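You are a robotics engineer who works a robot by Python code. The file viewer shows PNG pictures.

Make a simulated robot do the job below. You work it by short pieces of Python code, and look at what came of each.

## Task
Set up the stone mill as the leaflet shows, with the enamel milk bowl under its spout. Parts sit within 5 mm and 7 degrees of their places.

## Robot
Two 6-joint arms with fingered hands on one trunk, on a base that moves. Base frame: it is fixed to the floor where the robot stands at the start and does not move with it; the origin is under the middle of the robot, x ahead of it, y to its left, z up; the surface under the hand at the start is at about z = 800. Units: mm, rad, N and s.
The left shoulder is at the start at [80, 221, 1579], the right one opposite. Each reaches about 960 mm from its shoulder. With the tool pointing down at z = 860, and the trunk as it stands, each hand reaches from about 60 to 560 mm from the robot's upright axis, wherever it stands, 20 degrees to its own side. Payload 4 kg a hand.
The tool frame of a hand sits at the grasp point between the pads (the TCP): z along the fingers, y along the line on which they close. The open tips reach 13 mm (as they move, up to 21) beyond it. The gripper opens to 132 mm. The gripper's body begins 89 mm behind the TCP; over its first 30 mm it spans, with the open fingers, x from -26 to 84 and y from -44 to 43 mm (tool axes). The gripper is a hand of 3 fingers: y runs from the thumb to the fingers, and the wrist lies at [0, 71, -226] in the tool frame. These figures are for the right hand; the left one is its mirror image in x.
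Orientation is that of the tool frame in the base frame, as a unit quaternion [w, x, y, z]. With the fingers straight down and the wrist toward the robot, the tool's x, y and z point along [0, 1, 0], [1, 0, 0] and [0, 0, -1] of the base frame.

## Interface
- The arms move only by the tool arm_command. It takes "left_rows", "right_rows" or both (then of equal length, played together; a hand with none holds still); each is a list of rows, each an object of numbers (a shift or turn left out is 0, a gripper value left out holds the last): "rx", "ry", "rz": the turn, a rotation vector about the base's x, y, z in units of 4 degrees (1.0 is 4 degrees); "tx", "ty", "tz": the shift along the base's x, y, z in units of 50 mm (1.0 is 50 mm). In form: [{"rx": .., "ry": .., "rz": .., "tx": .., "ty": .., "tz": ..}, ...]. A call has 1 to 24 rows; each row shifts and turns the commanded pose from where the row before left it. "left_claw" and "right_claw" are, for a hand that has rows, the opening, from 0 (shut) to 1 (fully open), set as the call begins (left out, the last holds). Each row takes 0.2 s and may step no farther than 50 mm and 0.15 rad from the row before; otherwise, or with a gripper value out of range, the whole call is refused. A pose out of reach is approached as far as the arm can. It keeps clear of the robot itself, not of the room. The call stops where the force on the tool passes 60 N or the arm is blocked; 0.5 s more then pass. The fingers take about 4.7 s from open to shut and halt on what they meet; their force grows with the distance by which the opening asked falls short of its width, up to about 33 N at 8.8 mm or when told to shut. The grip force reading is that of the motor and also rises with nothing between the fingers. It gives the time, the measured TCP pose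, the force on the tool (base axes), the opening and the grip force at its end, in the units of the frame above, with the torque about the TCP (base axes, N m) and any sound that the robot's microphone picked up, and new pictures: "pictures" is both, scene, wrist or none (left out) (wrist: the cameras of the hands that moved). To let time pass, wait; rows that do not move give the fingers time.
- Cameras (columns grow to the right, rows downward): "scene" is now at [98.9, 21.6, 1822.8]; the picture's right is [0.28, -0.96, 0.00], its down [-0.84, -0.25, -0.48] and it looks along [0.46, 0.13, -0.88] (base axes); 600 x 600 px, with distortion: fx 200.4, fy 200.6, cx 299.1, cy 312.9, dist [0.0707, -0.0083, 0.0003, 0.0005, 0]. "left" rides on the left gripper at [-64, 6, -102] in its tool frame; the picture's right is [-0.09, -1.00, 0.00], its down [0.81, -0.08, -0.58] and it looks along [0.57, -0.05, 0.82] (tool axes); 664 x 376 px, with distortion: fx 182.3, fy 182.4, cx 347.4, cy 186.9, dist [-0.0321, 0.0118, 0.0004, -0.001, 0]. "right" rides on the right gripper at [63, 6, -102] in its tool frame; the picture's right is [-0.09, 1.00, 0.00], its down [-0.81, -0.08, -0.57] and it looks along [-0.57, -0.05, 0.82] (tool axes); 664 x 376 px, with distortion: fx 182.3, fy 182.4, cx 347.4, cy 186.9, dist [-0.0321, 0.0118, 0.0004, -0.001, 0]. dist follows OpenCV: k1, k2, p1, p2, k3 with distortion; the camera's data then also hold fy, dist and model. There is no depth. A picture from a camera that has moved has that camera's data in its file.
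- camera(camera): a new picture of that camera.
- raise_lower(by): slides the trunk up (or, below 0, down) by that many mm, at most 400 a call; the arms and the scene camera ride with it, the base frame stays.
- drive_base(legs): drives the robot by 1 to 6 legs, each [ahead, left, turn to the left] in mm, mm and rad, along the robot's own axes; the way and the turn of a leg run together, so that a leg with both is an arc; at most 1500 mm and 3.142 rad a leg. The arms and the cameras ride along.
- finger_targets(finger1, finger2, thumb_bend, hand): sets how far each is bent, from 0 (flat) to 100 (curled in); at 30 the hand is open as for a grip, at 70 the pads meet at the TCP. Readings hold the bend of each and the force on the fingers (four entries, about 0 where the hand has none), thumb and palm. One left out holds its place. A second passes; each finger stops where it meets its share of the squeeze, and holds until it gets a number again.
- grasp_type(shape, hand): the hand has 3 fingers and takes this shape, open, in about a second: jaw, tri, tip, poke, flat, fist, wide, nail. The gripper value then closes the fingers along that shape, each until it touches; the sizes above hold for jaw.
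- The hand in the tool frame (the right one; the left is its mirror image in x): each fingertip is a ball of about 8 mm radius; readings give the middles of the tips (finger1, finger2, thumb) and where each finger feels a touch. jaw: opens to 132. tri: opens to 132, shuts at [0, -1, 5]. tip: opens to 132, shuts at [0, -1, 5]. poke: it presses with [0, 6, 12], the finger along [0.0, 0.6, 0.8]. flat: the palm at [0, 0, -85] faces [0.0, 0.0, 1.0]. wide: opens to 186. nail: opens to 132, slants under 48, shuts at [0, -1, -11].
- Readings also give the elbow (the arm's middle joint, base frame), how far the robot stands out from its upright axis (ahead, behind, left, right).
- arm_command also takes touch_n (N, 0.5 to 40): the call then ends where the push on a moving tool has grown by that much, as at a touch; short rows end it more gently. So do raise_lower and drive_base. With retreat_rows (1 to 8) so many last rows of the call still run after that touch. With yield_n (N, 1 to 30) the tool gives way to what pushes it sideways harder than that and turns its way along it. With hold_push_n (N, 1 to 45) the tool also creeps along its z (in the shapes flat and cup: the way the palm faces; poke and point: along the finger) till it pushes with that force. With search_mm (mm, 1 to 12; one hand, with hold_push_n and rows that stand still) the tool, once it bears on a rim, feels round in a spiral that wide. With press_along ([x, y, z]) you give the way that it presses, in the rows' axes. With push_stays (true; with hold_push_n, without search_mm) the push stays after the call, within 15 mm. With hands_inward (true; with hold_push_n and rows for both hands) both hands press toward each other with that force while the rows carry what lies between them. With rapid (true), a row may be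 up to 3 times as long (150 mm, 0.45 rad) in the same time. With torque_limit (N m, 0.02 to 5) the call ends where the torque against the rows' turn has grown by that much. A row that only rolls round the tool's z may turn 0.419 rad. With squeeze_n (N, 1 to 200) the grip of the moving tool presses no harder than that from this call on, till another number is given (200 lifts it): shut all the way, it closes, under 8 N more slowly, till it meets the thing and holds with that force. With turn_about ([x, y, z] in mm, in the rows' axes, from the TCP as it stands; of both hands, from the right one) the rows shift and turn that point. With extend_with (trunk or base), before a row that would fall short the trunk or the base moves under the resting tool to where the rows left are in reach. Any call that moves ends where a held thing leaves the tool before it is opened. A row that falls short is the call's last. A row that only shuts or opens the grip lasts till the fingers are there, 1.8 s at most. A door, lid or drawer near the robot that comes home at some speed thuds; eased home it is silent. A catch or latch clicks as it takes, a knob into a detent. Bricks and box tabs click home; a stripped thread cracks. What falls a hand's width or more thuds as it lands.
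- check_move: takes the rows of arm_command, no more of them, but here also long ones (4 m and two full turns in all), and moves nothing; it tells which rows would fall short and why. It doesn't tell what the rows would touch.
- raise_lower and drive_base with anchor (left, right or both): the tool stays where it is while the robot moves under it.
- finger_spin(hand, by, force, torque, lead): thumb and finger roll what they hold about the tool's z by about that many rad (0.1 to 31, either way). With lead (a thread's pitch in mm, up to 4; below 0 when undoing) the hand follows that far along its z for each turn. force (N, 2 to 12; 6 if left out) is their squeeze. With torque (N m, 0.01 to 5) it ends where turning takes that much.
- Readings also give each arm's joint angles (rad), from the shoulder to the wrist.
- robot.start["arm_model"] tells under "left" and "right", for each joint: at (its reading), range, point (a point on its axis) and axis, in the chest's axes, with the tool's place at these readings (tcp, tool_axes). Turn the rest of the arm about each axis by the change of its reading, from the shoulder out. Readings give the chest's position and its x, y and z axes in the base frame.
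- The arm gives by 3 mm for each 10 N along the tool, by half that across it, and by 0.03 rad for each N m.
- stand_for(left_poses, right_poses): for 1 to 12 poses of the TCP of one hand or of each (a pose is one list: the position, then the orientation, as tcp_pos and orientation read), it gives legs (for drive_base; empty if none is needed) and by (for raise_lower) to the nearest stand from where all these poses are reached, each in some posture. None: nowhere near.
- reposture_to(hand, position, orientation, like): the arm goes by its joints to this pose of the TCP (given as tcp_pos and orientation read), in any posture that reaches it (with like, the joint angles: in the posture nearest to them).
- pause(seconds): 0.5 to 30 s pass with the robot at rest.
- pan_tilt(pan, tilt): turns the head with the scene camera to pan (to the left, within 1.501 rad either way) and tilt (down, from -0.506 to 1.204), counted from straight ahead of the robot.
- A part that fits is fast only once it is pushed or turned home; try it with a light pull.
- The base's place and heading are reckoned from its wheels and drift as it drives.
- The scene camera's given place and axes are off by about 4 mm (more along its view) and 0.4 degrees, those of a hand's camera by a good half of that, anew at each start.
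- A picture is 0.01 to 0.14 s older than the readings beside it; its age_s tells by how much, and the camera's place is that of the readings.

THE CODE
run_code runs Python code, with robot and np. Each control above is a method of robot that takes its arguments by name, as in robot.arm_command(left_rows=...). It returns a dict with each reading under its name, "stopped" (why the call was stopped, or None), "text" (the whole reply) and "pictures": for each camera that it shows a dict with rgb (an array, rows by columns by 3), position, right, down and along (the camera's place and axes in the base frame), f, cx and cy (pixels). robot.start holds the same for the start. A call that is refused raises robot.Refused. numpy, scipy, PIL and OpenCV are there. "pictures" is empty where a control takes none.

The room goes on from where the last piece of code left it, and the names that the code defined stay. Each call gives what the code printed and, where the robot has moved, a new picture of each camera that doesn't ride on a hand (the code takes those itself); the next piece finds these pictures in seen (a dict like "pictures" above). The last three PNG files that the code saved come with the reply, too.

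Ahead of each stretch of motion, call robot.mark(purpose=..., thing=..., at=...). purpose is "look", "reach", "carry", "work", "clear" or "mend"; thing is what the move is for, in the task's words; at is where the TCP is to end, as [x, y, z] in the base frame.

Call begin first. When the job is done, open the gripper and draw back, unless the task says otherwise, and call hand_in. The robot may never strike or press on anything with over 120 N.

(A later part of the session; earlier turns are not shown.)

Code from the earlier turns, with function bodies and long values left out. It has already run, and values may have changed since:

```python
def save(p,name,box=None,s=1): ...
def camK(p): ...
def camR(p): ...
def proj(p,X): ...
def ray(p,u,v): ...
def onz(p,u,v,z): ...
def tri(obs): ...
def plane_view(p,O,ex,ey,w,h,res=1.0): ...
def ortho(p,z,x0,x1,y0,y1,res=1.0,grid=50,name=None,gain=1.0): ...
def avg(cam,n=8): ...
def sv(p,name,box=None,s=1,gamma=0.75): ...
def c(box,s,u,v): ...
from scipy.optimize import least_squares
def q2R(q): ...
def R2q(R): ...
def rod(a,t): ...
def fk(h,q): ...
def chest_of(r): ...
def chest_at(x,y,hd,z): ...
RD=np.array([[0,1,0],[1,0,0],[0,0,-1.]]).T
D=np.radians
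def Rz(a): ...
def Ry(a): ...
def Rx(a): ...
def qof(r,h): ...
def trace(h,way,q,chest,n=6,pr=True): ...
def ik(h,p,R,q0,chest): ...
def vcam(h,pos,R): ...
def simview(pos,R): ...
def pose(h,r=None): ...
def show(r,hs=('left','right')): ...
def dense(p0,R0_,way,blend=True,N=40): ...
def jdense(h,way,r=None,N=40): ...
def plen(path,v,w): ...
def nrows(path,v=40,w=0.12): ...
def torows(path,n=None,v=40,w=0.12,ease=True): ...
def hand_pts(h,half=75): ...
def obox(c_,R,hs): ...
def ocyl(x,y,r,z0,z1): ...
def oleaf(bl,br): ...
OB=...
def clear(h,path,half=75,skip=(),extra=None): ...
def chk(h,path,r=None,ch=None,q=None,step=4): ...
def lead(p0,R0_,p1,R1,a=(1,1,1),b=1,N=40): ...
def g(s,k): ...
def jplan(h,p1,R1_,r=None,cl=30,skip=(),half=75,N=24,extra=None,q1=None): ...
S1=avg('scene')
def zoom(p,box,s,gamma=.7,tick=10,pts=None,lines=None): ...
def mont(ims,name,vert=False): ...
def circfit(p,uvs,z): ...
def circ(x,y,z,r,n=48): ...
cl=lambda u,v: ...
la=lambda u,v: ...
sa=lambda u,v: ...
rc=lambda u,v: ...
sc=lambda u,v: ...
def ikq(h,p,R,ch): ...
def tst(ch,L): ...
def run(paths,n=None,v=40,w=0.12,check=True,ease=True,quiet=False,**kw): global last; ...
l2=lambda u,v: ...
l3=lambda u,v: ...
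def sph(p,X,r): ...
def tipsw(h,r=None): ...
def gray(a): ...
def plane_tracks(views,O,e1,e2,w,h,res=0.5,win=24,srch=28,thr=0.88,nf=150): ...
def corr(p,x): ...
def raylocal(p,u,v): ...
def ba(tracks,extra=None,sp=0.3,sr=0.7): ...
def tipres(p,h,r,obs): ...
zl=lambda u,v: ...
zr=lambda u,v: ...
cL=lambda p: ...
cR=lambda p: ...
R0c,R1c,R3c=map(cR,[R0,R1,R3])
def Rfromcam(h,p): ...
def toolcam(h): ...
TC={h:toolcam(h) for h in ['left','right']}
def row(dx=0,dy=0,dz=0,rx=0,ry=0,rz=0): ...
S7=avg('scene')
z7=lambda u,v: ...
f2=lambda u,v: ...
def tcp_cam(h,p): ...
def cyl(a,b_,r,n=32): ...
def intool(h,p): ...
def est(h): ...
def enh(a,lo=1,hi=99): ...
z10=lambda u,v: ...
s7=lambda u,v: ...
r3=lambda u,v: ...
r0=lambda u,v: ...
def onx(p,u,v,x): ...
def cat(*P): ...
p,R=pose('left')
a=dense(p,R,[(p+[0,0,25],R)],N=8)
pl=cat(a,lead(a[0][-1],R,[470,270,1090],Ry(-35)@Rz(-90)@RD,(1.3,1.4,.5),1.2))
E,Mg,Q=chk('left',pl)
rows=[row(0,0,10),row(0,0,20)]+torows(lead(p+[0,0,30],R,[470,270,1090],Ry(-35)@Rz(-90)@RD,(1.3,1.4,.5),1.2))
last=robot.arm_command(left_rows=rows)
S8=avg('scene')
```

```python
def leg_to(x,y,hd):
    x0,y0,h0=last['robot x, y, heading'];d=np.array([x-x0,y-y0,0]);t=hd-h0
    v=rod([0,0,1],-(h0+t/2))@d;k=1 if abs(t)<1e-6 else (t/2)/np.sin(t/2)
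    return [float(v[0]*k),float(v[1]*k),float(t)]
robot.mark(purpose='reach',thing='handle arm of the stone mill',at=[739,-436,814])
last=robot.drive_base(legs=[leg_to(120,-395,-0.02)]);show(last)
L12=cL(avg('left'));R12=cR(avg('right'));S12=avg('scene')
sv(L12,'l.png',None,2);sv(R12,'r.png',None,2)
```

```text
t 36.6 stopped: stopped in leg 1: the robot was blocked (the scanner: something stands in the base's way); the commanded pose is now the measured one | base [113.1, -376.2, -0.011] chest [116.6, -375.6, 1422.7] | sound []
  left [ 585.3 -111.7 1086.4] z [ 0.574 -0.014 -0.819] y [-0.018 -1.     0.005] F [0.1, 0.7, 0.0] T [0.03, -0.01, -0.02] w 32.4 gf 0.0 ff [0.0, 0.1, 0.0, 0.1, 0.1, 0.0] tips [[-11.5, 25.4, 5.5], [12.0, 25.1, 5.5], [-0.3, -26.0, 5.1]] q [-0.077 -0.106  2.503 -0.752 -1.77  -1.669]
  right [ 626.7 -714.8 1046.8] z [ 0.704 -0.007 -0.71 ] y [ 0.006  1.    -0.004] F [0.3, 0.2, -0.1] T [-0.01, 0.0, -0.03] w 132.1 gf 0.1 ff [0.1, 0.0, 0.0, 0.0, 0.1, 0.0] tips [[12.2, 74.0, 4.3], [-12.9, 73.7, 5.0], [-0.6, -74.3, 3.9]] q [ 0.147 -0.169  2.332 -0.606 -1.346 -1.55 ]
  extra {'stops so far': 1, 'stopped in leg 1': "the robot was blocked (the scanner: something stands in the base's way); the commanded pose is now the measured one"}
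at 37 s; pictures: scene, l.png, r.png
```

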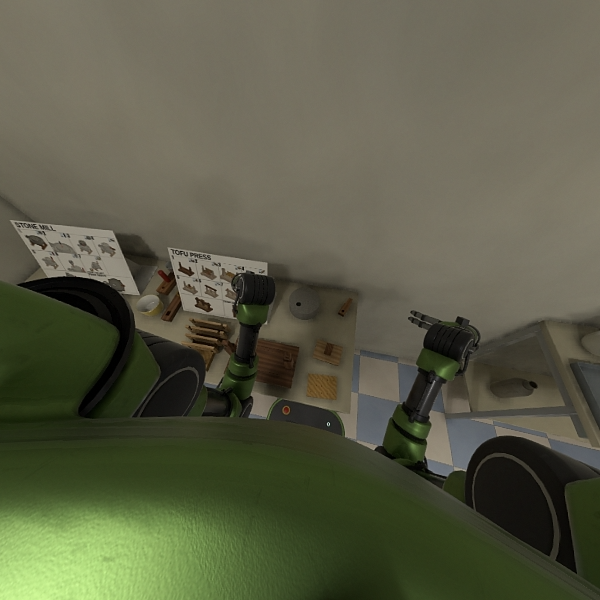

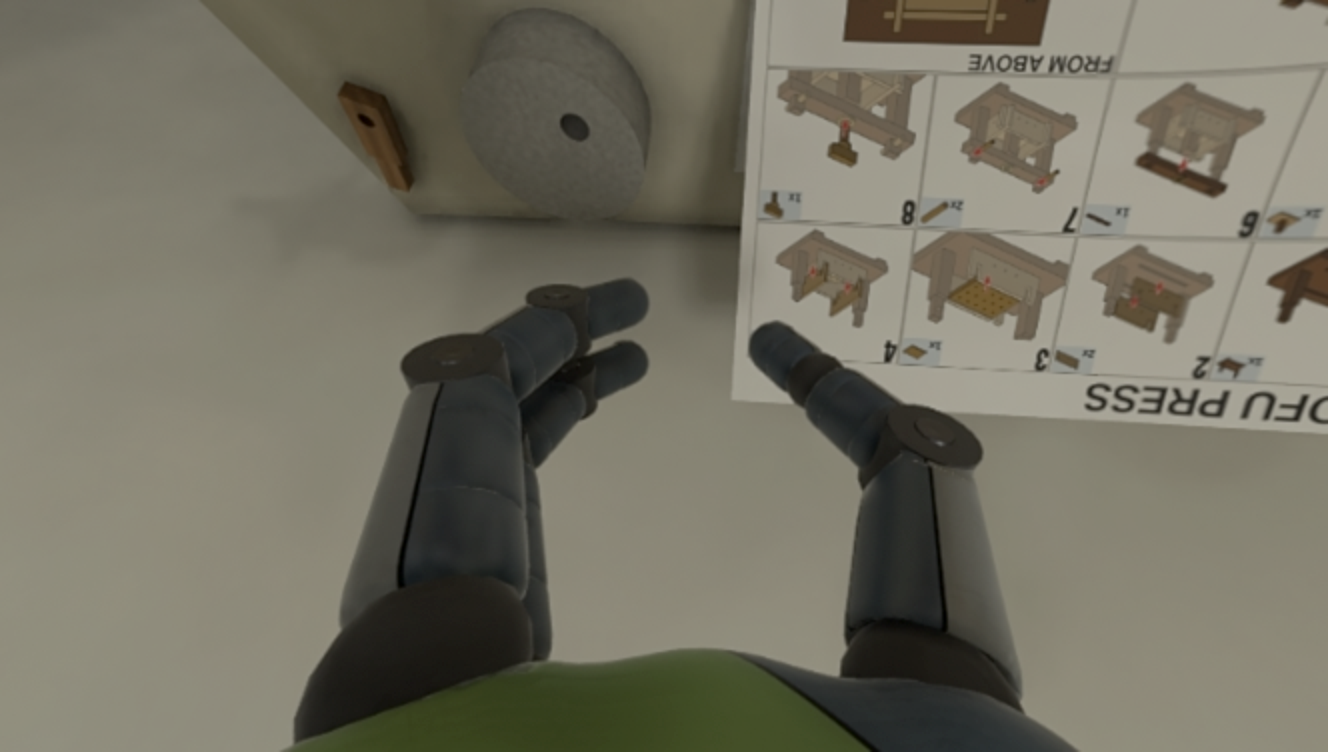

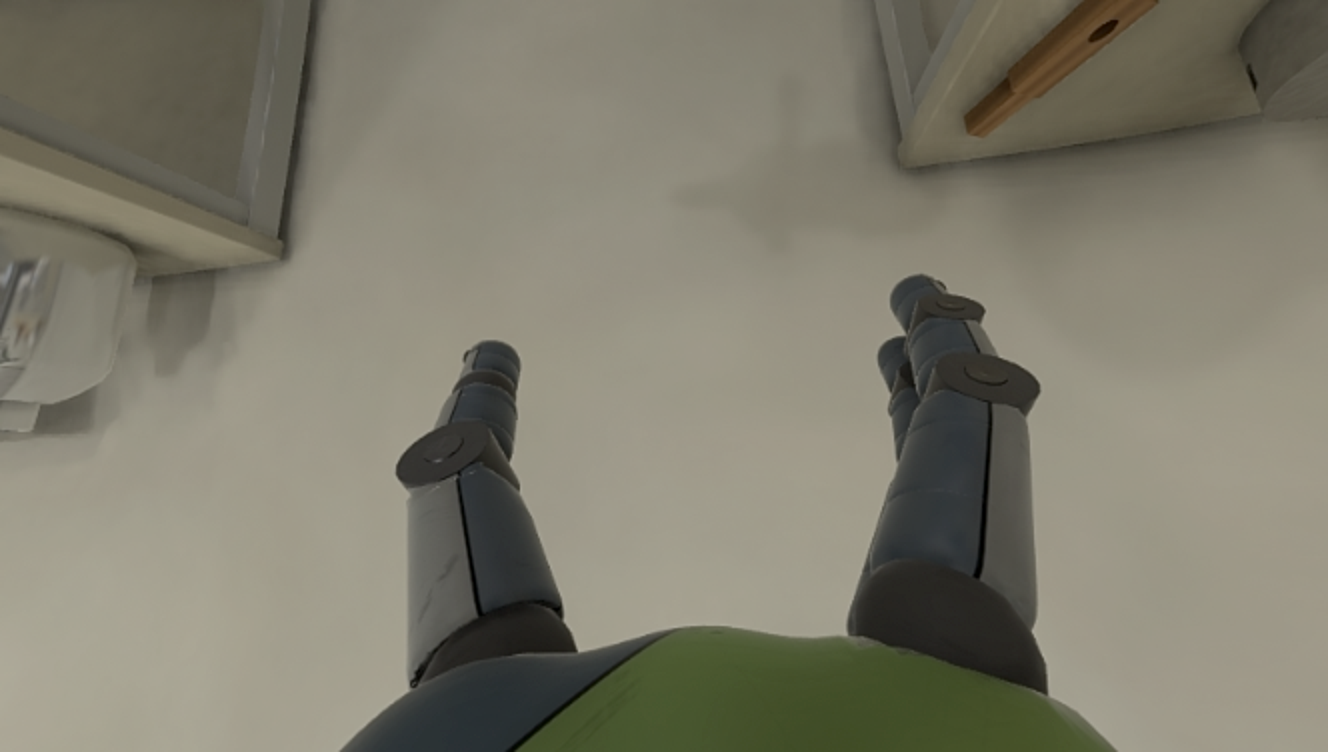

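```python
mont([zoom(L12,(160,0,335,115),7)],'a.png');mont([zoom(R12,(470,0,664,75),7)],'b.png')
print(onz(L12,*f2(574,127),859),onz(L12,*f2(366,120),819.5),onz(R12,*f2(1103,31),819.5))
ch=chest_of(last)
for dz in [-40,-30,-20,0,10,20,30]:
    print(dz,tst((ch[0]+[0,0,dz],ch[1]),[('stone','left',[736,-260,851],-36.4),('stoneup','left',[736,-260,880],-36.4),('arm','right',[739,-436,815],73.5),('armup','right',[739,-436,880],73.5),('armup2','right',[735,-436,910],73.5)]))
```

```text
[ 684.96  -218.862  859.   ] [ 726.206 -428.659  819.5  ] [ 725.287 -426.929  819.5  ]
-40 stone:X24 stoneup:X36 arm:0.17 armup:X7 armup2:X29
-30 stone:X19 stoneup:X32 arm:0.21 armup:X1 armup2:X23
-20 stone:X14 stoneup:X28 arm:0.19 armup:0.02 armup2:X17
0 stone:X2 stoneup:X18 arm:X3 armup:0.08 armup2:X4
10 stone:0.04 stoneup:X13 arm:X8 armup:0.11 armup2:0.01
20 stone:0.10 stoneup:X7 arm:X12 armup:0.15 armup2:0.04
30 stone:X1 stoneup:X1 arm:X16 armup:0.19 armup2:0.07
at 37 s; pictures: a.png, b.png
```

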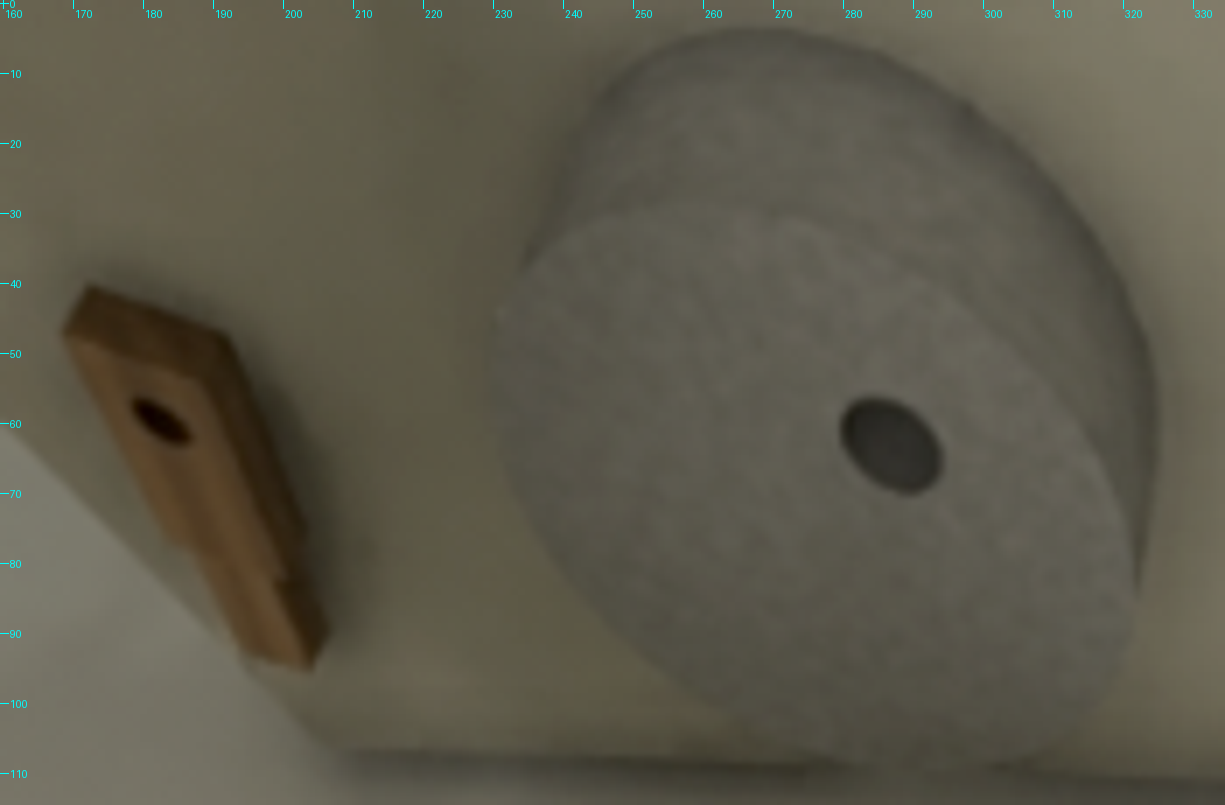

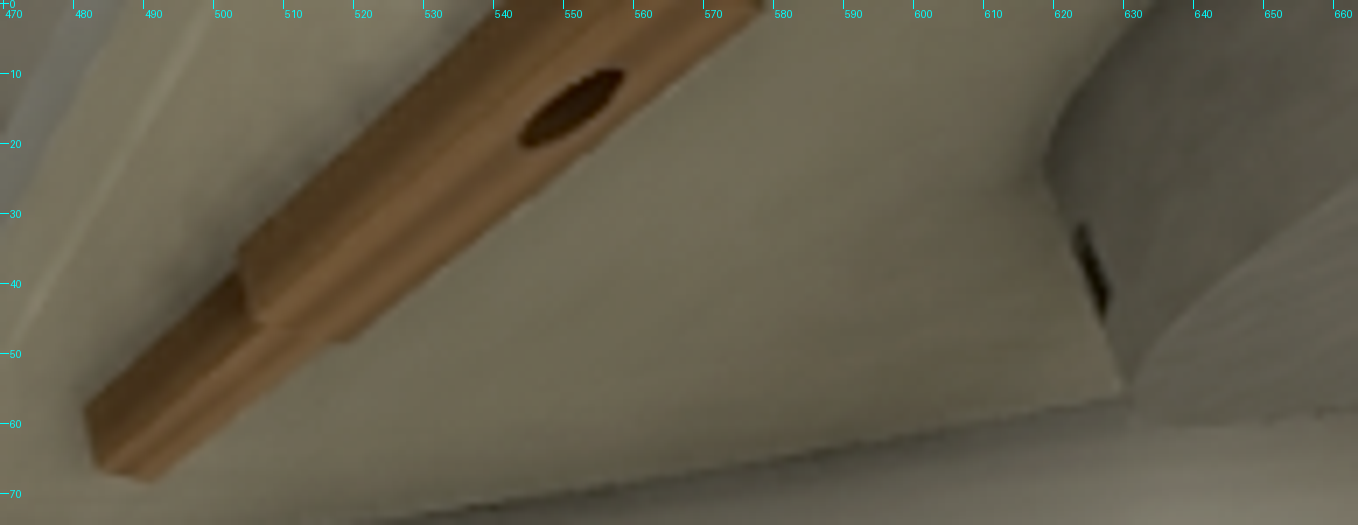

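```python
l12=lambda u,v:c((160,0),7,u,v);r12=lambda u,v:c((470,0),7,u,v)
for a,b_ in [((162,421),(572,108)),((243,657),(97,468)),((312,673),(152,483)),((283,580),(350,343))]:
    print(tri([(L12,*l12(*a)),(R12,*r12(*b_))]))
def hitcyl(p,u,v,x,y,r):
    d=ray(p,u,v);o=p['position'];a=d[:2]@d[:2];w=o[:2]-[x,y];b_=w@d[:2];disc=b_*b_-a*(w@w-r*r)
    t=(-b_-np.sqrt(max(disc,0)))/a;X=o+t*d;return X,np.degrees(np.arctan2(X[1]-y,X[0]-x))
print([hitcyl(R12,*r12(*x),713.5,-239.5,75) for x in [(1083,225),(1110,298),(1102,320),(1076,248)]])
def Rarm(hd,tilt=5): return Rz(hd)@Ry(-tilt)@Rz(90)@RD
OB['stone']=ocyl(714,-240,75,800,860)
pr=lead(*pose('right'),[731,-430,885],Rarm(-16.5),(1,.7,1.3),1.2)
E,Mg,Q=chk('right',pr);print(E.max(),Mg,clear('right',pr,half=50))
run({'right':pr},right_claw=0.42)
R13=cR(avg('right'));sv(R13,'r.png',None,2);mont([zoom(R13,(310,95,390,200),9)],'a.png')
```

```text
(array([ 724.985, -427.676,  820.201]), [array([-0.1, -0.3]), array([-0.3,  0.5])])
(array([ 804.093, -464.133,  819.815]), [array([-0.1, -0.6]), array([-0.2,  0.8])])
(array([ 809.888, -445.874,  819.77 ]), [array([-0. , -0.1]), array([-0.1,  0.2])])
(array([ 771.612, -428.378,  821.25 ]), [array([-0.1, -0.4]), array([-0.2,  0.6])])
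[(array([ 761.589, -297.054,  827.708]), np.float64(-50.11980027114315)), (array([ 761.641, -297.01 ,  845.824]), np.float64(-50.06737316564057)), (array([ 765.193, -293.84 ,  847.469]), np.float64(-46.430366446881465)), (array([ 764.976, -294.046,  829.599]), np.float64(-46.65886163195902))]
0.0 [0.24 0.28 0.35 0.31 0.21 0.14 0.08 0.03 0.01 0.01 0.05] {'table': (70, 's1.00', 'pt0'), 'stone': (59, 's1.00', 'pt0')}
t 39.2 stopped: None | base [113.1, -376.2, -0.011] chest [117.3, -374.1, 1424.4] | sound []
  right [ 732.1 -429.1  885.6] z [ 0.079 -0.028 -0.997] y [ 0.287  0.958 -0.004] F [-0.2, 0.5, 0.7] T [0.03, 0.0, -0.01] w 54.9 gf 0.0 ff [0.0, 0.1, 0.0, 0.0, 0.0, 0.1] tips [[11.9, 35.5, 4.9], [-11.4, 35.4, 4.3], [-0.7, -36.6, 3.9]] q [-0.435  0.62   0.977 -0.613 -1.972 -0.963]
  extra {"right joints allow a turn about the tool's z of": [0.0, -1.92], 'stops so far': 1}
at 39 s; pictures: scene, r.png, a.png
```

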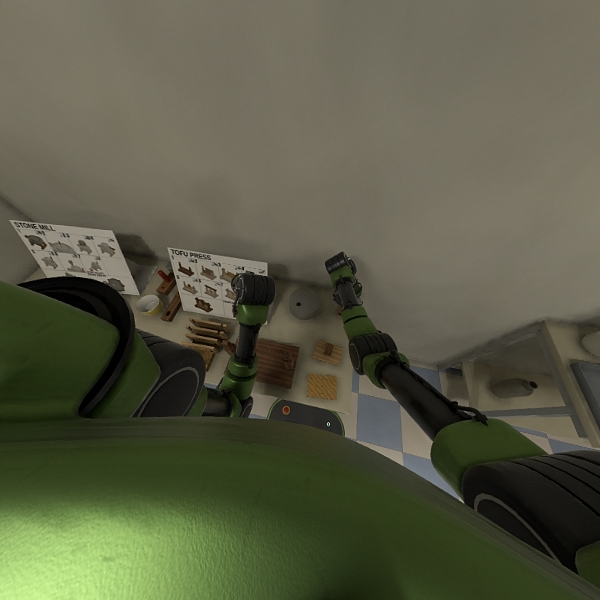

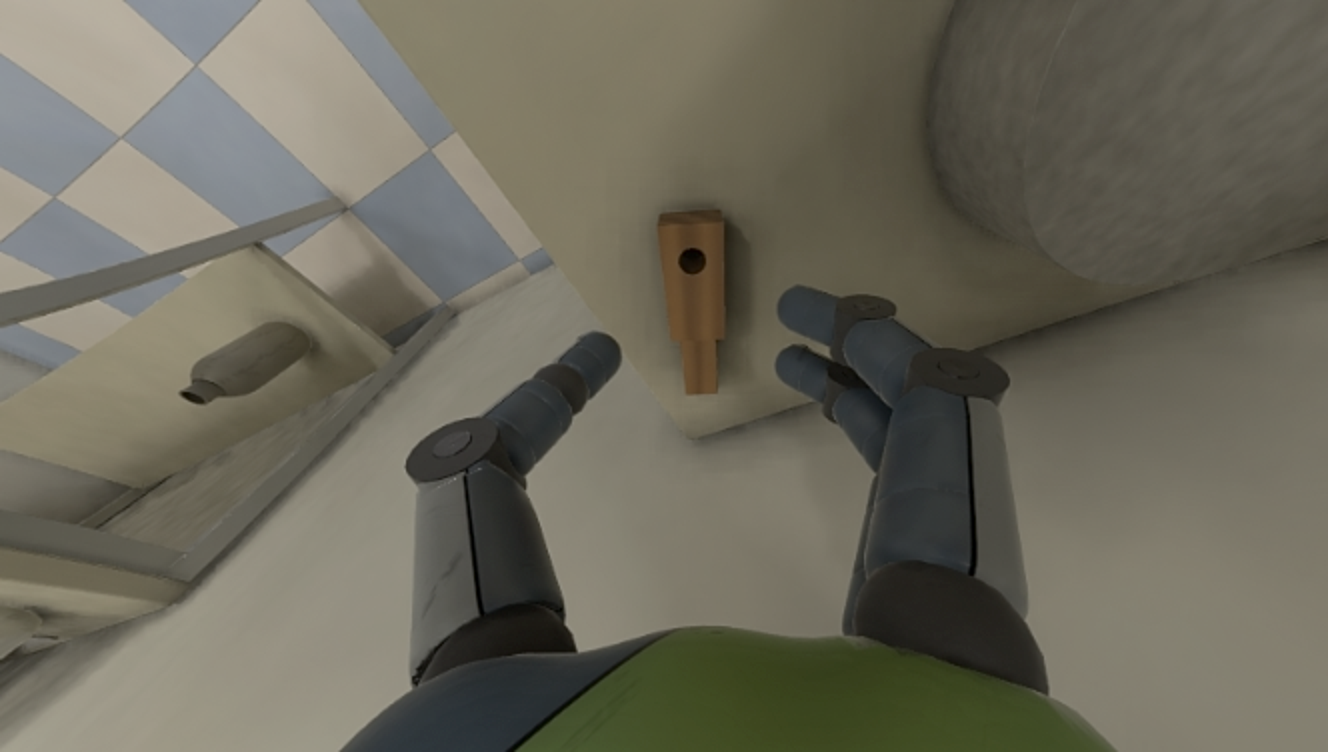

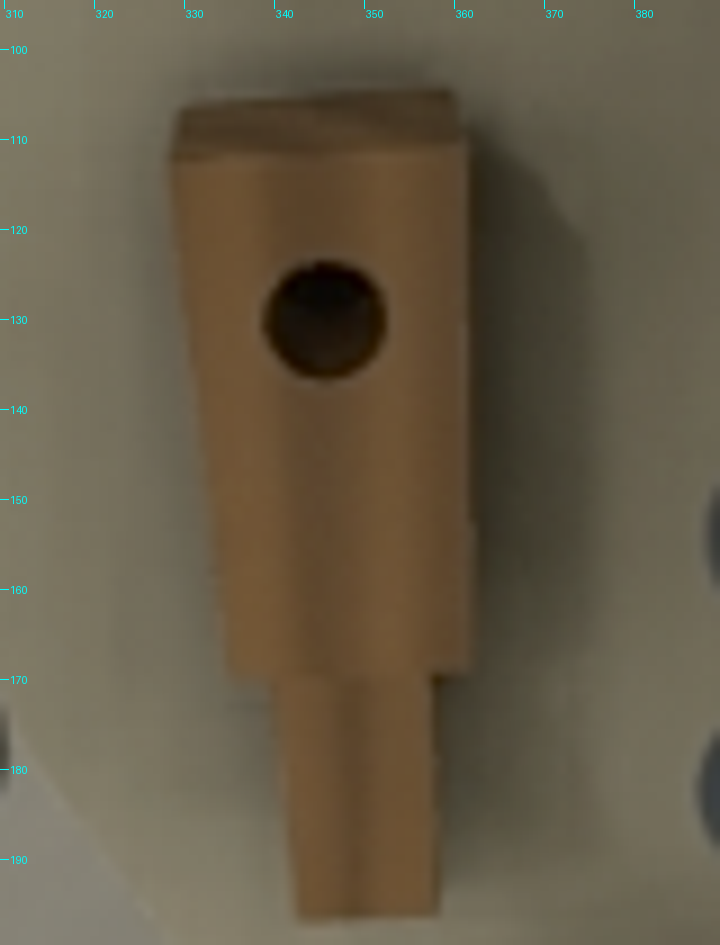

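```python
r13=lambda u,v:c((310,95),9,u,v)
X=np.array([onz(R13,*r13(*x),820) for x in [(168,158),(468,141),(231,677),(470,671),(297,919),(440,916),(325,320),(274,677),(432,675)]]);print(X)
e0=(X[0]+X[1])/2;e1=(X[4]+X[5])/2;u=(e1-e0)/np.linalg.norm(e1-e0);hdA=np.degrees(np.arctan2(u[1],u[0]));v=np.cross([0,0,1],u)
print(hdA,np.c_[(X-e0)@u,(X-e0)@v], circfit(R13,[r13(*x) for x in [(263,320),(388,320),(325,260),(325,381)]],820))
tg=e0+u*27.5+v*0.5;tg[2]=816.5;print(tg)
pr=lead(*est('right'),tg,Rarm(hdA),(.6,.6,1),.6)
E,Mg,Q=chk('right',pr);print(E.max(),Mg,Q[-1])
run({'right':pr},v=20)
R14=cR(avg('right'));mont([zoom(R14,(280,110,420,240),7)],'a.png');print(est('right')[0])
```

```text
[[ 704.275 -435.131  820.   ]
 [ 713.829 -407.358  820.   ]
 [ 762.628 -454.838  820.   ]
 [ 772.872 -427.674  820.   ]
 [ 802.579 -463.055  820.   ]
 [ 809.59  -444.737  820.   ]
 [ 725.359 -427.179  820.   ]
 [ 764.62  -450.013  820.   ]
 [ 771.665 -432.146  820.   ]]
-18.598475572865198 [[ -0.099 -14.685]
 [  0.099  14.685]
 [ 61.492 -14.752]
 [ 62.537  14.26 ]
 [101.978  -9.799]
 [102.78    9.799]
 [ 17.348  -0.424]
 [ 61.841  -9.544]
 [ 62.82    9.637]] (array([ 725.574, -427.207,    6.542]), np.float64(0.021473754153368496))
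[ 735.276 -429.541  816.5  ]
0.0 [0.05 0.07 0.09 0.11 0.13 0.15 0.17 0.2  0.23 0.26 0.22] [-0.428  0.753  0.522 -0.554 -1.717 -0.756]
t 40.6 stopped: None | base [113.1, -376.2, -0.011] chest [117.4, -374.0, 1424.4] | sound []
  right [ 734.3 -429.9  816.4] z [ 0.085 -0.028 -0.996] y [0.312 0.95  0.   ] F [-0.8, 0.3, 0.1] T [-0.03, -0.01, 0.01] w 55.2 gf 0.0 ff [0.0, 0.1, 0.0, 0.0, 0.0, 0.0] tips [[11.3, 35.7, 5.6], [-11.9, 35.3, 4.2], [-0.7, -36.6, 3.9]] q [-0.429  0.705  0.621 -0.56  -1.756 -0.785]
  extra {"right joints allow a turn about the tool's z of": [0.349, -2.094], 'stops so far': 1}
[ 734.418 -429.489  816.349]
at 41 s; pictures: scene, a.png
```

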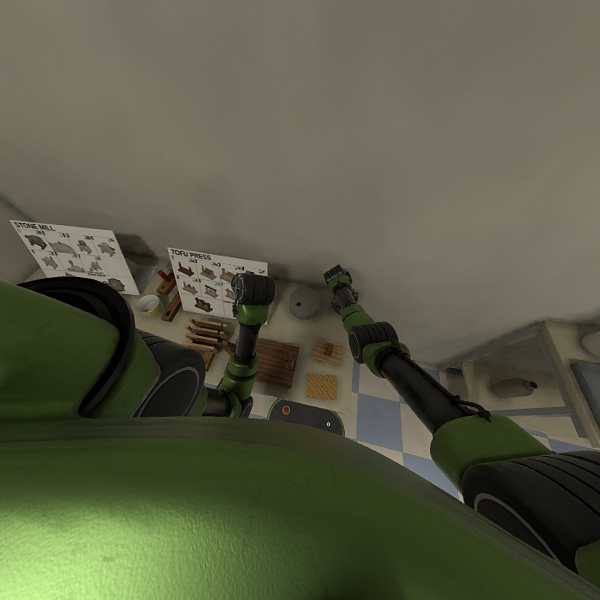

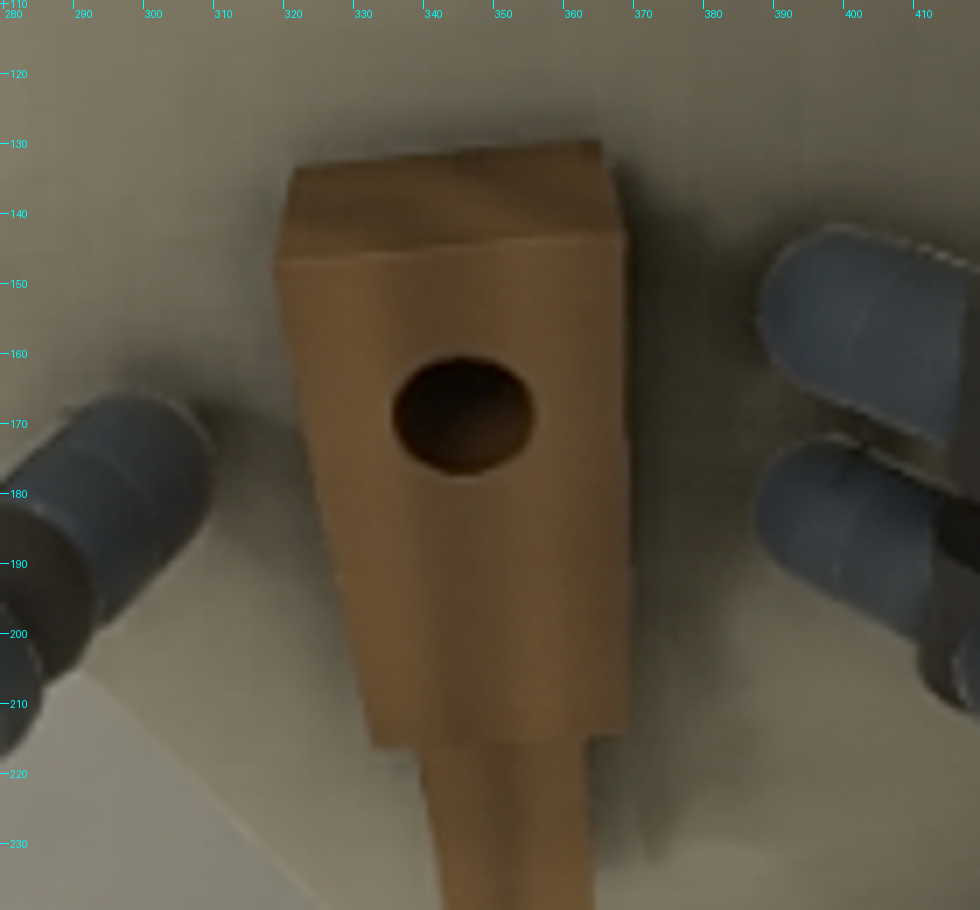

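```python
last=robot.arm_command(right_rows=[row()]*3,right_claw=0,squeeze_n=22);show(last,['right'])
R15=cR(avg('right'));P15=est('right')
if 24<last['right_grip_width']<33:
    robot.mark(purpose='carry',thing='handle arm of the stone mill',at=[560,-570,1040])
    last=robot.raise_lower(by=95);show(last)
R16=cR(avg('right'));mont([zoom(R15,(295,115,405,255),6),zoom(R16,(295,115,405,255),6)],'a.png')
```

```text
t 43.5 stopped: None | base [113.1, -376.2, -0.011] chest [117.3, -374.1, 1424.4] | sound []
  right [ 735.4 -428.4  818. ] z [ 0.085 -0.028 -0.996] y [0.312 0.95  0.   ] F [0.3, 0.2, 0.2] T [-0.03, 0.03, -0.02] w 26.9 gf 21.9 ff [10.9, 11.0, 0.0, 0.0, 21.9, 0.0] tips [[11.7, 21.8, 5.6], [-11.3, 21.4, 5.1], [0.6, -20.0, 3.1]] q [-0.429  0.714  0.606 -0.559 -1.749 -0.782]
  extra {'left_mean force': [-0.1, 0.01, 0.06], 'right_mean force': [-0.03, -0.08, 0.18], 'right_touch': [[11.8, 15.4, 4.8], [-10.8, 16.2, 5.5], [0.6, -13.9, 3.3]], "right joints allow a turn about the tool's z of": [0.349, -2.094], 'stops so far': 1}
t 45.3 stopped: None | base [113.1, -376.2, -0.011] chest [119.8, -374.7, 1519.8] | sound []
  left [ 585.9 -111.1 1181.8] z [ 0.572 -0.014 -0.82 ] y [-0.018 -1.     0.005] F [0.4, 0.5, -0.4] T [-0.01, 0.03, 0.0] w 32.4 gf 0.1 ff [0.0, 0.0, 0.0, 0.0, 0.0, 0.0] tips [[-11.5, 25.4, 5.5], [12.0, 25.1, 5.5], [-0.3, -26.0, 5.1]] q [-0.079 -0.11   2.508 -0.752 -1.77  -1.669]
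  right [ 734.7 -428.8  911.3] z [ 0.085 -0.028 -0.996] y [0.312 0.95  0.   ] F [-0.6, 0.5, -0.2] T [0.0, 0.03, 0.03] w 26.9 gf 22.2 ff [10.8, 10.4, 0.0, 0.0, 21.2, 0.1] tips [[12.1, 21.5, 5.7], [-11.3, 21.4, 5.1], [0.6, -20.0, 3.1]] q [-0.429  0.712  0.607 -0.559 -1.751 -0.782]
  extra {'right_touch': [[11.5, 16.3, 4.5], [-11.0, 15.6, 5.0], [-0.3, -14.1, 3.6]], 'stops so far': 1}
at 45 s; pictures: scene, a.png
```

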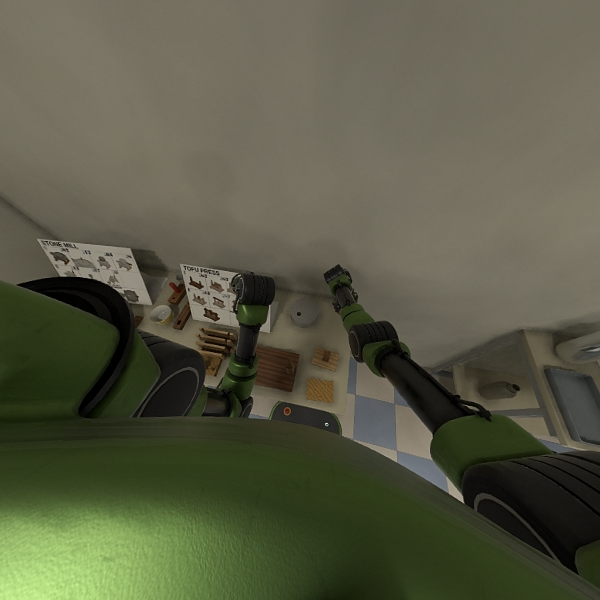

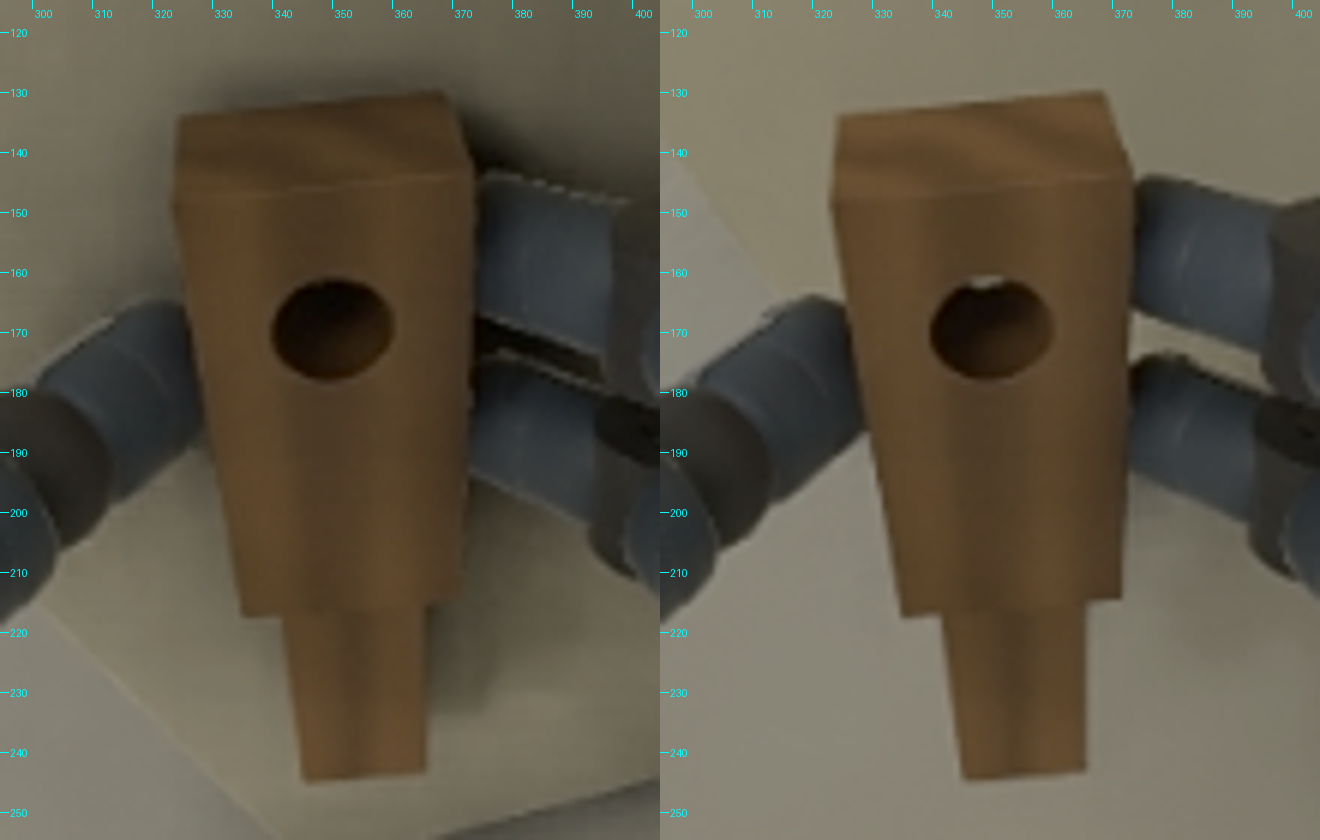

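```python
fh=circfit(L12,[l12(*x) for x in [(839,428),(945,461),(871,396),(910,495)]],860)[0]
sc_=circfit(L12,[l12(*x) for x in [(620,72),(690,36),(760,27),(900,65),(1000,133),(1090,232),(1145,335)]],800)[0]
sc2=circfit(L12,[l12(*x) for x in [(530,265),(700,197),(850,245),(1000,345),(1110,500),(1138,620),(1060,738),(900,770),(660,668),(520,500),(490,370)]],860)[0]
print(fh,sc_,sc2);SC=(sc_[:2]+sc2[:2])/2;d=SC-fh[:2];psi=np.degrees(np.arctan2(d[1],d[0]));print(psi,np.linalg.norm(d))
def Rst(psi,t=3): return Rz(psi)@Ry(-t)@RD
TH=np.array([0,-62.5,5.])
g1=np.array([fh[0],fh[1],845])-Rst(psi)@TH;print(g1)
hov=g1+[0,0,62]
pl=jplan('left',hov,Rst(psi),cl=35,half=63)
E,Mg,Q=chk('left',pl);print(E.max(),Mg,Q[-1],clear('left',pl,half=63),nrows(pl));print(np.round(pl[0][::6]))
pr=lead(*pose('right'),[545,-580,1030],Rarm(50),(1,.8,1.3),.8)
E,Mg,Q=chk('right',pr);print(E.max(),Mg,clear('right',pr,half=22,extra=[((-70,0,10),15)]),nrows(pr))
def handgap(pl,pr):
    A,ra=hand_pts('left',63);B,rb=hand_pts('right',22);out=[]
    for s in np.linspace(0,1,11):
        i=int(s*(len(pl[0])-1));j=int(s*(len(pr[0])-1))
        a=pl[0][i]+A@pl[1][i].T;b_=pr[0][j]+B@pr[1][j].T
        out.append((np.linalg.norm(a[:,None]-b_[None],axis=2)-ra[:,None]-rb[None]).min())
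    return np.round(out)
print(handgap(pl,pr))
```

```text
[ 684.53  -218.062   11.646] [ 715.285 -240.95    76.307] [ 713.035 -239.698   74.413]
-36.917375987884036 37.06116767328987
[ 734.221 -255.395  853.264]
goal [-0.212  0.719  0.609 -0.263 -1.92  -0.434] 0.0 0.09
0.0 [0.07 0.19 0.15 0.12 0.11 0.1  0.11 0.11 0.12 0.12 0.12 0.11 0.09] [-0.212  0.719  0.61  -0.263 -1.92  -0.434] {'leafT': (33, 's0.44', 'pt2'), 'stone': (35, 's0.92', 'pt2')} 13
[[ 586. -111. 1182.]
 [ 623. -142. 1132.]
 [ 655. -167. 1086.]
 [ 684. -186. 1042.]
 [ 708. -202. 1001.]
 [ 726. -216.  965.]
 [ 738. -228.  936.]
 [ 741. -241.  917.]
 [ 734. -255.  915.]]
0.0 [0.26 0.23 0.24 0.27 0.32 0.37 0.42 0.47 0.51 0.45 0.36] {} 12
[175. 139. 124. 127. 102. 108. 138. 181. 229. 248. 261.]
at 45 s; pictures: none, as the robot has not moved
```

```python
robot.mark(purpose='reach',thing='upper millstone',at=[float(x) for x in np.round(g1)])
run({'left':pl,'right':pr},n=14,left_claw=0.82)
L17=cL(avg('left'));sv(L17,'l.png',None,2)
mont([zoom(L17,(240,70,470,215),6,lines=[circ(fh[0],fh[1],860,11.5),circ(SC[0],SC[1],860,75)]+[sph(L17,X,8) for X in tipsw('left')])],'a.png')
```

```text
t 49.1 stopped: None | base [113.1, -376.2, -0.011] chest [117.1, -376.4, 1518.8] | sound []
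  left [ 734.2 -256.3  915.6] z [ 0.046 -0.029 -0.999] y [ 0.799 -0.599  0.054] F [0.7, -0.3, 0.6] T [0.04, -0.01, 0.0] w 108.0 gf 0.1 ff [0.0, 0.0, 0.1, 0.0, 0.0, 0.0] tips [[-12.1, 60.6, 4.9], [11.9, 62.0, 6.4], [0.1, -63.3, 3.5]] q [-0.216  0.698  0.66  -0.267 -1.944 -0.435]
  right [ 545.2 -581.2 1032. ] z [ 0.057  0.072 -0.996] y [-0.762  0.648  0.004] F [0.2, 0.0, -0.7] T [0.01, -0.01, 0.0] w 26.9 gf 22.4 ff [10.5, 10.2, 0.0, 0.1, 20.7, 0.0] tips [[12.1, 21.5, 5.7], [-12.5, 20.1, 5.3], [0.5, -20.7, 3.1]] q [-0.175 -0.201  2.218 -0.461 -1.477 -2.328]
  extra {'right_touch': [[11.4, 15.1, 4.6], [-11.1, 14.7, 4.9], [0.2, -14.7, 3.2]], "left joints allow a turn about the tool's z of": [2.443, -3.491], "right joints allow a turn about the tool's z of": [0.698, -0.524], 'stops so far': 1}
at 49 s; pictures: scene, l.png, a.png
```

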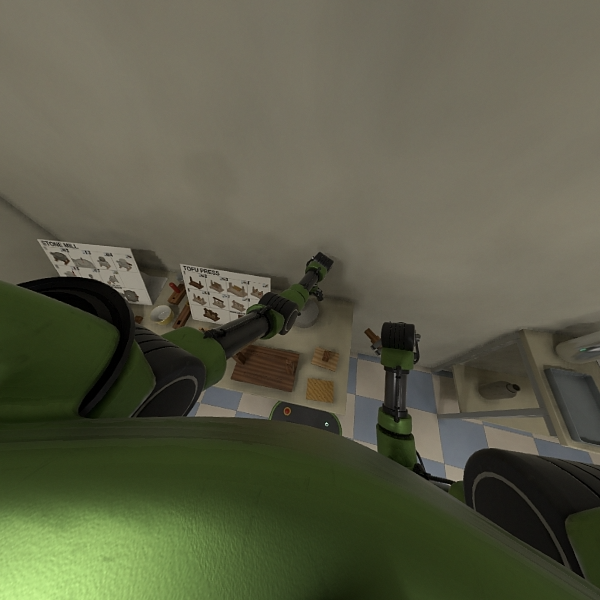

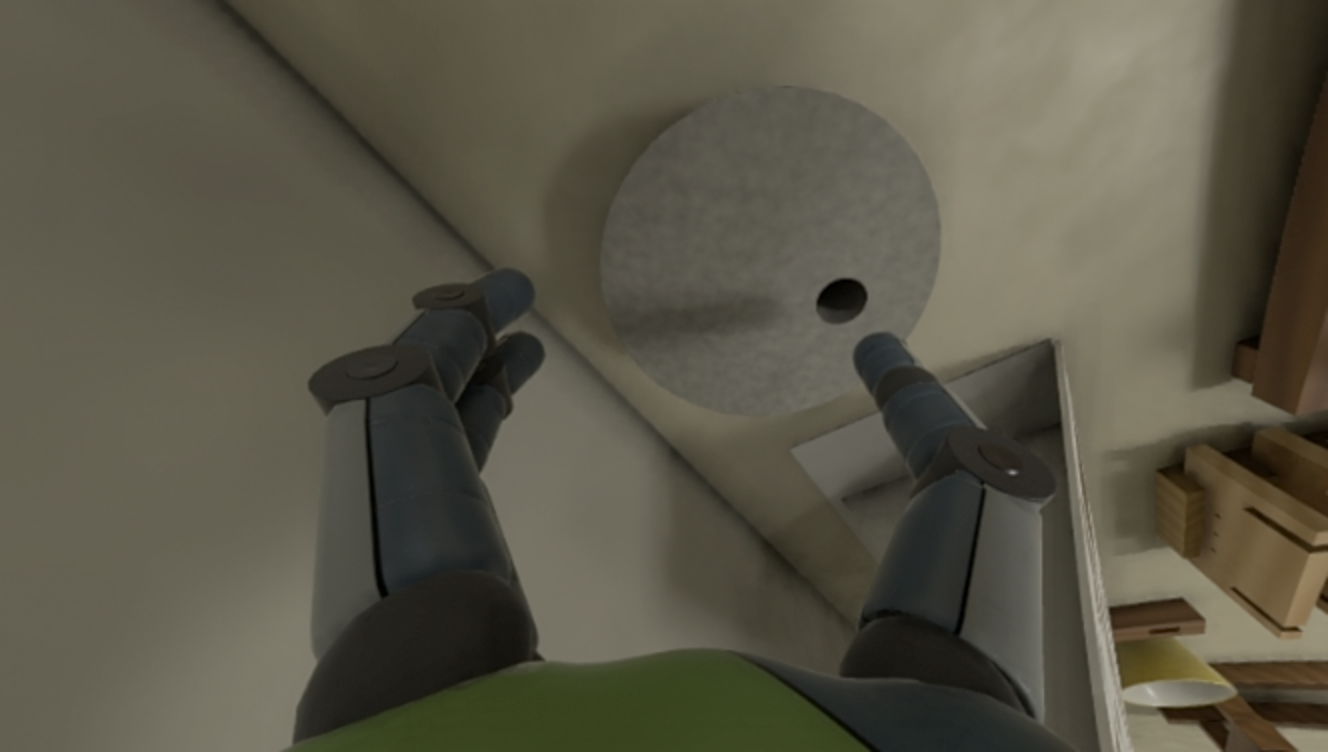

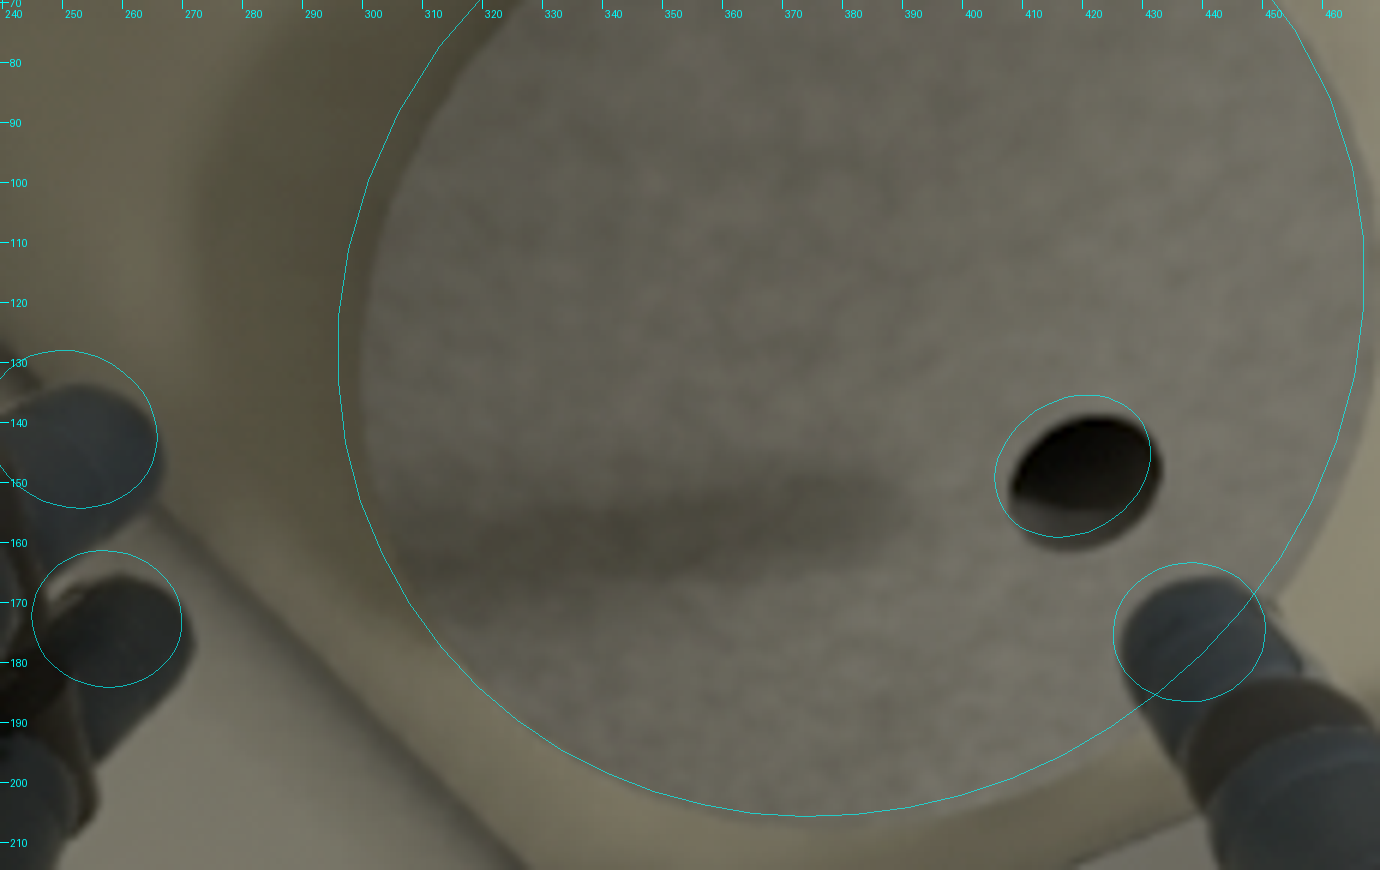

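```python
from scipy.ndimage import map_coordinates, gaussian_filter
def camat(h,pos,R,rgb):
    p=dict(TC[h]);p['position']=pos+R@TC[h]['position'];p['right'],p['down'],p['along']=camR(TC[h])@R.T;p['rgb']=rgb;p['tcp']=(pos,R);return p
def shot(h): return camat(h,*est(h),avg(h)['rgb'])
def edgepts(p,C,r,span=4,angs=None,ax=(np.array([1,0,0.]),np.array([0,1,0.])),sign=0):
    img=gaussian_filter(p['rgb'].astype(float),(0.6,0.6,0));out=[];rs=np.arange(r-span,r+span,0.1)
    for a in (np.arange(0,360,5) if angs is None else angs):
        d=ax[0]*np.cos(D(a))+ax[1]*np.sin(D(a));uv=proj(p,np.array(C)+rs[:,None]*d)
        if not np.isfinite(uv).all() or uv.min()<1 or uv[:,0].max()>img.shape[1]-2 or uv[:,1].max()>img.shape[0]-2: continue
        v=np.stack([map_coordinates(img[...,k],[uv[:,1],uv[:,0]],order=3,prefilter=False) for k in range(3)],1);gr=np.gradient(v,axis=0)
        m=np.linalg.norm(gr,axis=1) if sign==0 else sign*gr.sum(1);i=m.argmax()
        if 1<i<len(rs)-2 and m[i]>0.12: out.append(uv[i])
    return np.array(out)
def cfit(p,C,r,span=4,angs=None,sign=0):
    uv=edgepts(p,C,r,span,angs,sign=sign);X=np.array([onz(p,u,v,C[2]) for u,v in uv])[:,:2]
    s=least_squares(lambda a:np.linalg.norm(X-a[:2],axis=1)-a[2],[C[0],C[1],r],loss='cauchy',f_scale=0.3)
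    return s.x,len(X),int((np.abs(s.fun)<0.5).sum())
L17=shot('left');print(L17['tcp'][0])
for z in [860,859]:
    a=cfit(L17,[SC[0],SC[1],z],75,5);b_=cfit(L17,[fh[0],fh[1]+1.5,z],11.3,3,sign=1);d=a[0][:2]-b_[0][:2];print(a,b_,np.degrees(np.arctan2(d[1],d[0])),np.linalg.norm(d))
p,R=L17['tcp'];print('tips',p+np.array([[-12,61.5,5.5],[12,61.5,5.5],[0,-62.8,4]])@R.T)
mont([zoom(L17,(240,35,480,215),5.5,lines=[circ(*b_[0][:2],859,b_[0][2]),circ(*a[0][:2],859,a[0][2])]+[sph(L17,p+R@np.array(X),8) for X in [[-12,61.5,5.5],[12,61.5,5.5],[0,-62.8,4]]])],'a.png')
```

```text
[ 734.182 -255.147  915.31 ]
(array([ 712.845, -237.469,   75.338]), 69, 58) (array([ 683.863, -215.571,   11.414]), 72, 72) -37.074002064625084 36.32523370990886
(array([ 712.927, -237.039,   75.812]), 69, 59) (array([ 683.767, -215.015,   11.483]), 72, 72) -37.062678945809516 36.54212520312229
tips [[ 776.373 -301.744  913.035]
 [ 790.765 -282.538  913.161]
 [ 684.192 -217.639  907.965]]
at 49 s; pictures: a.png
```

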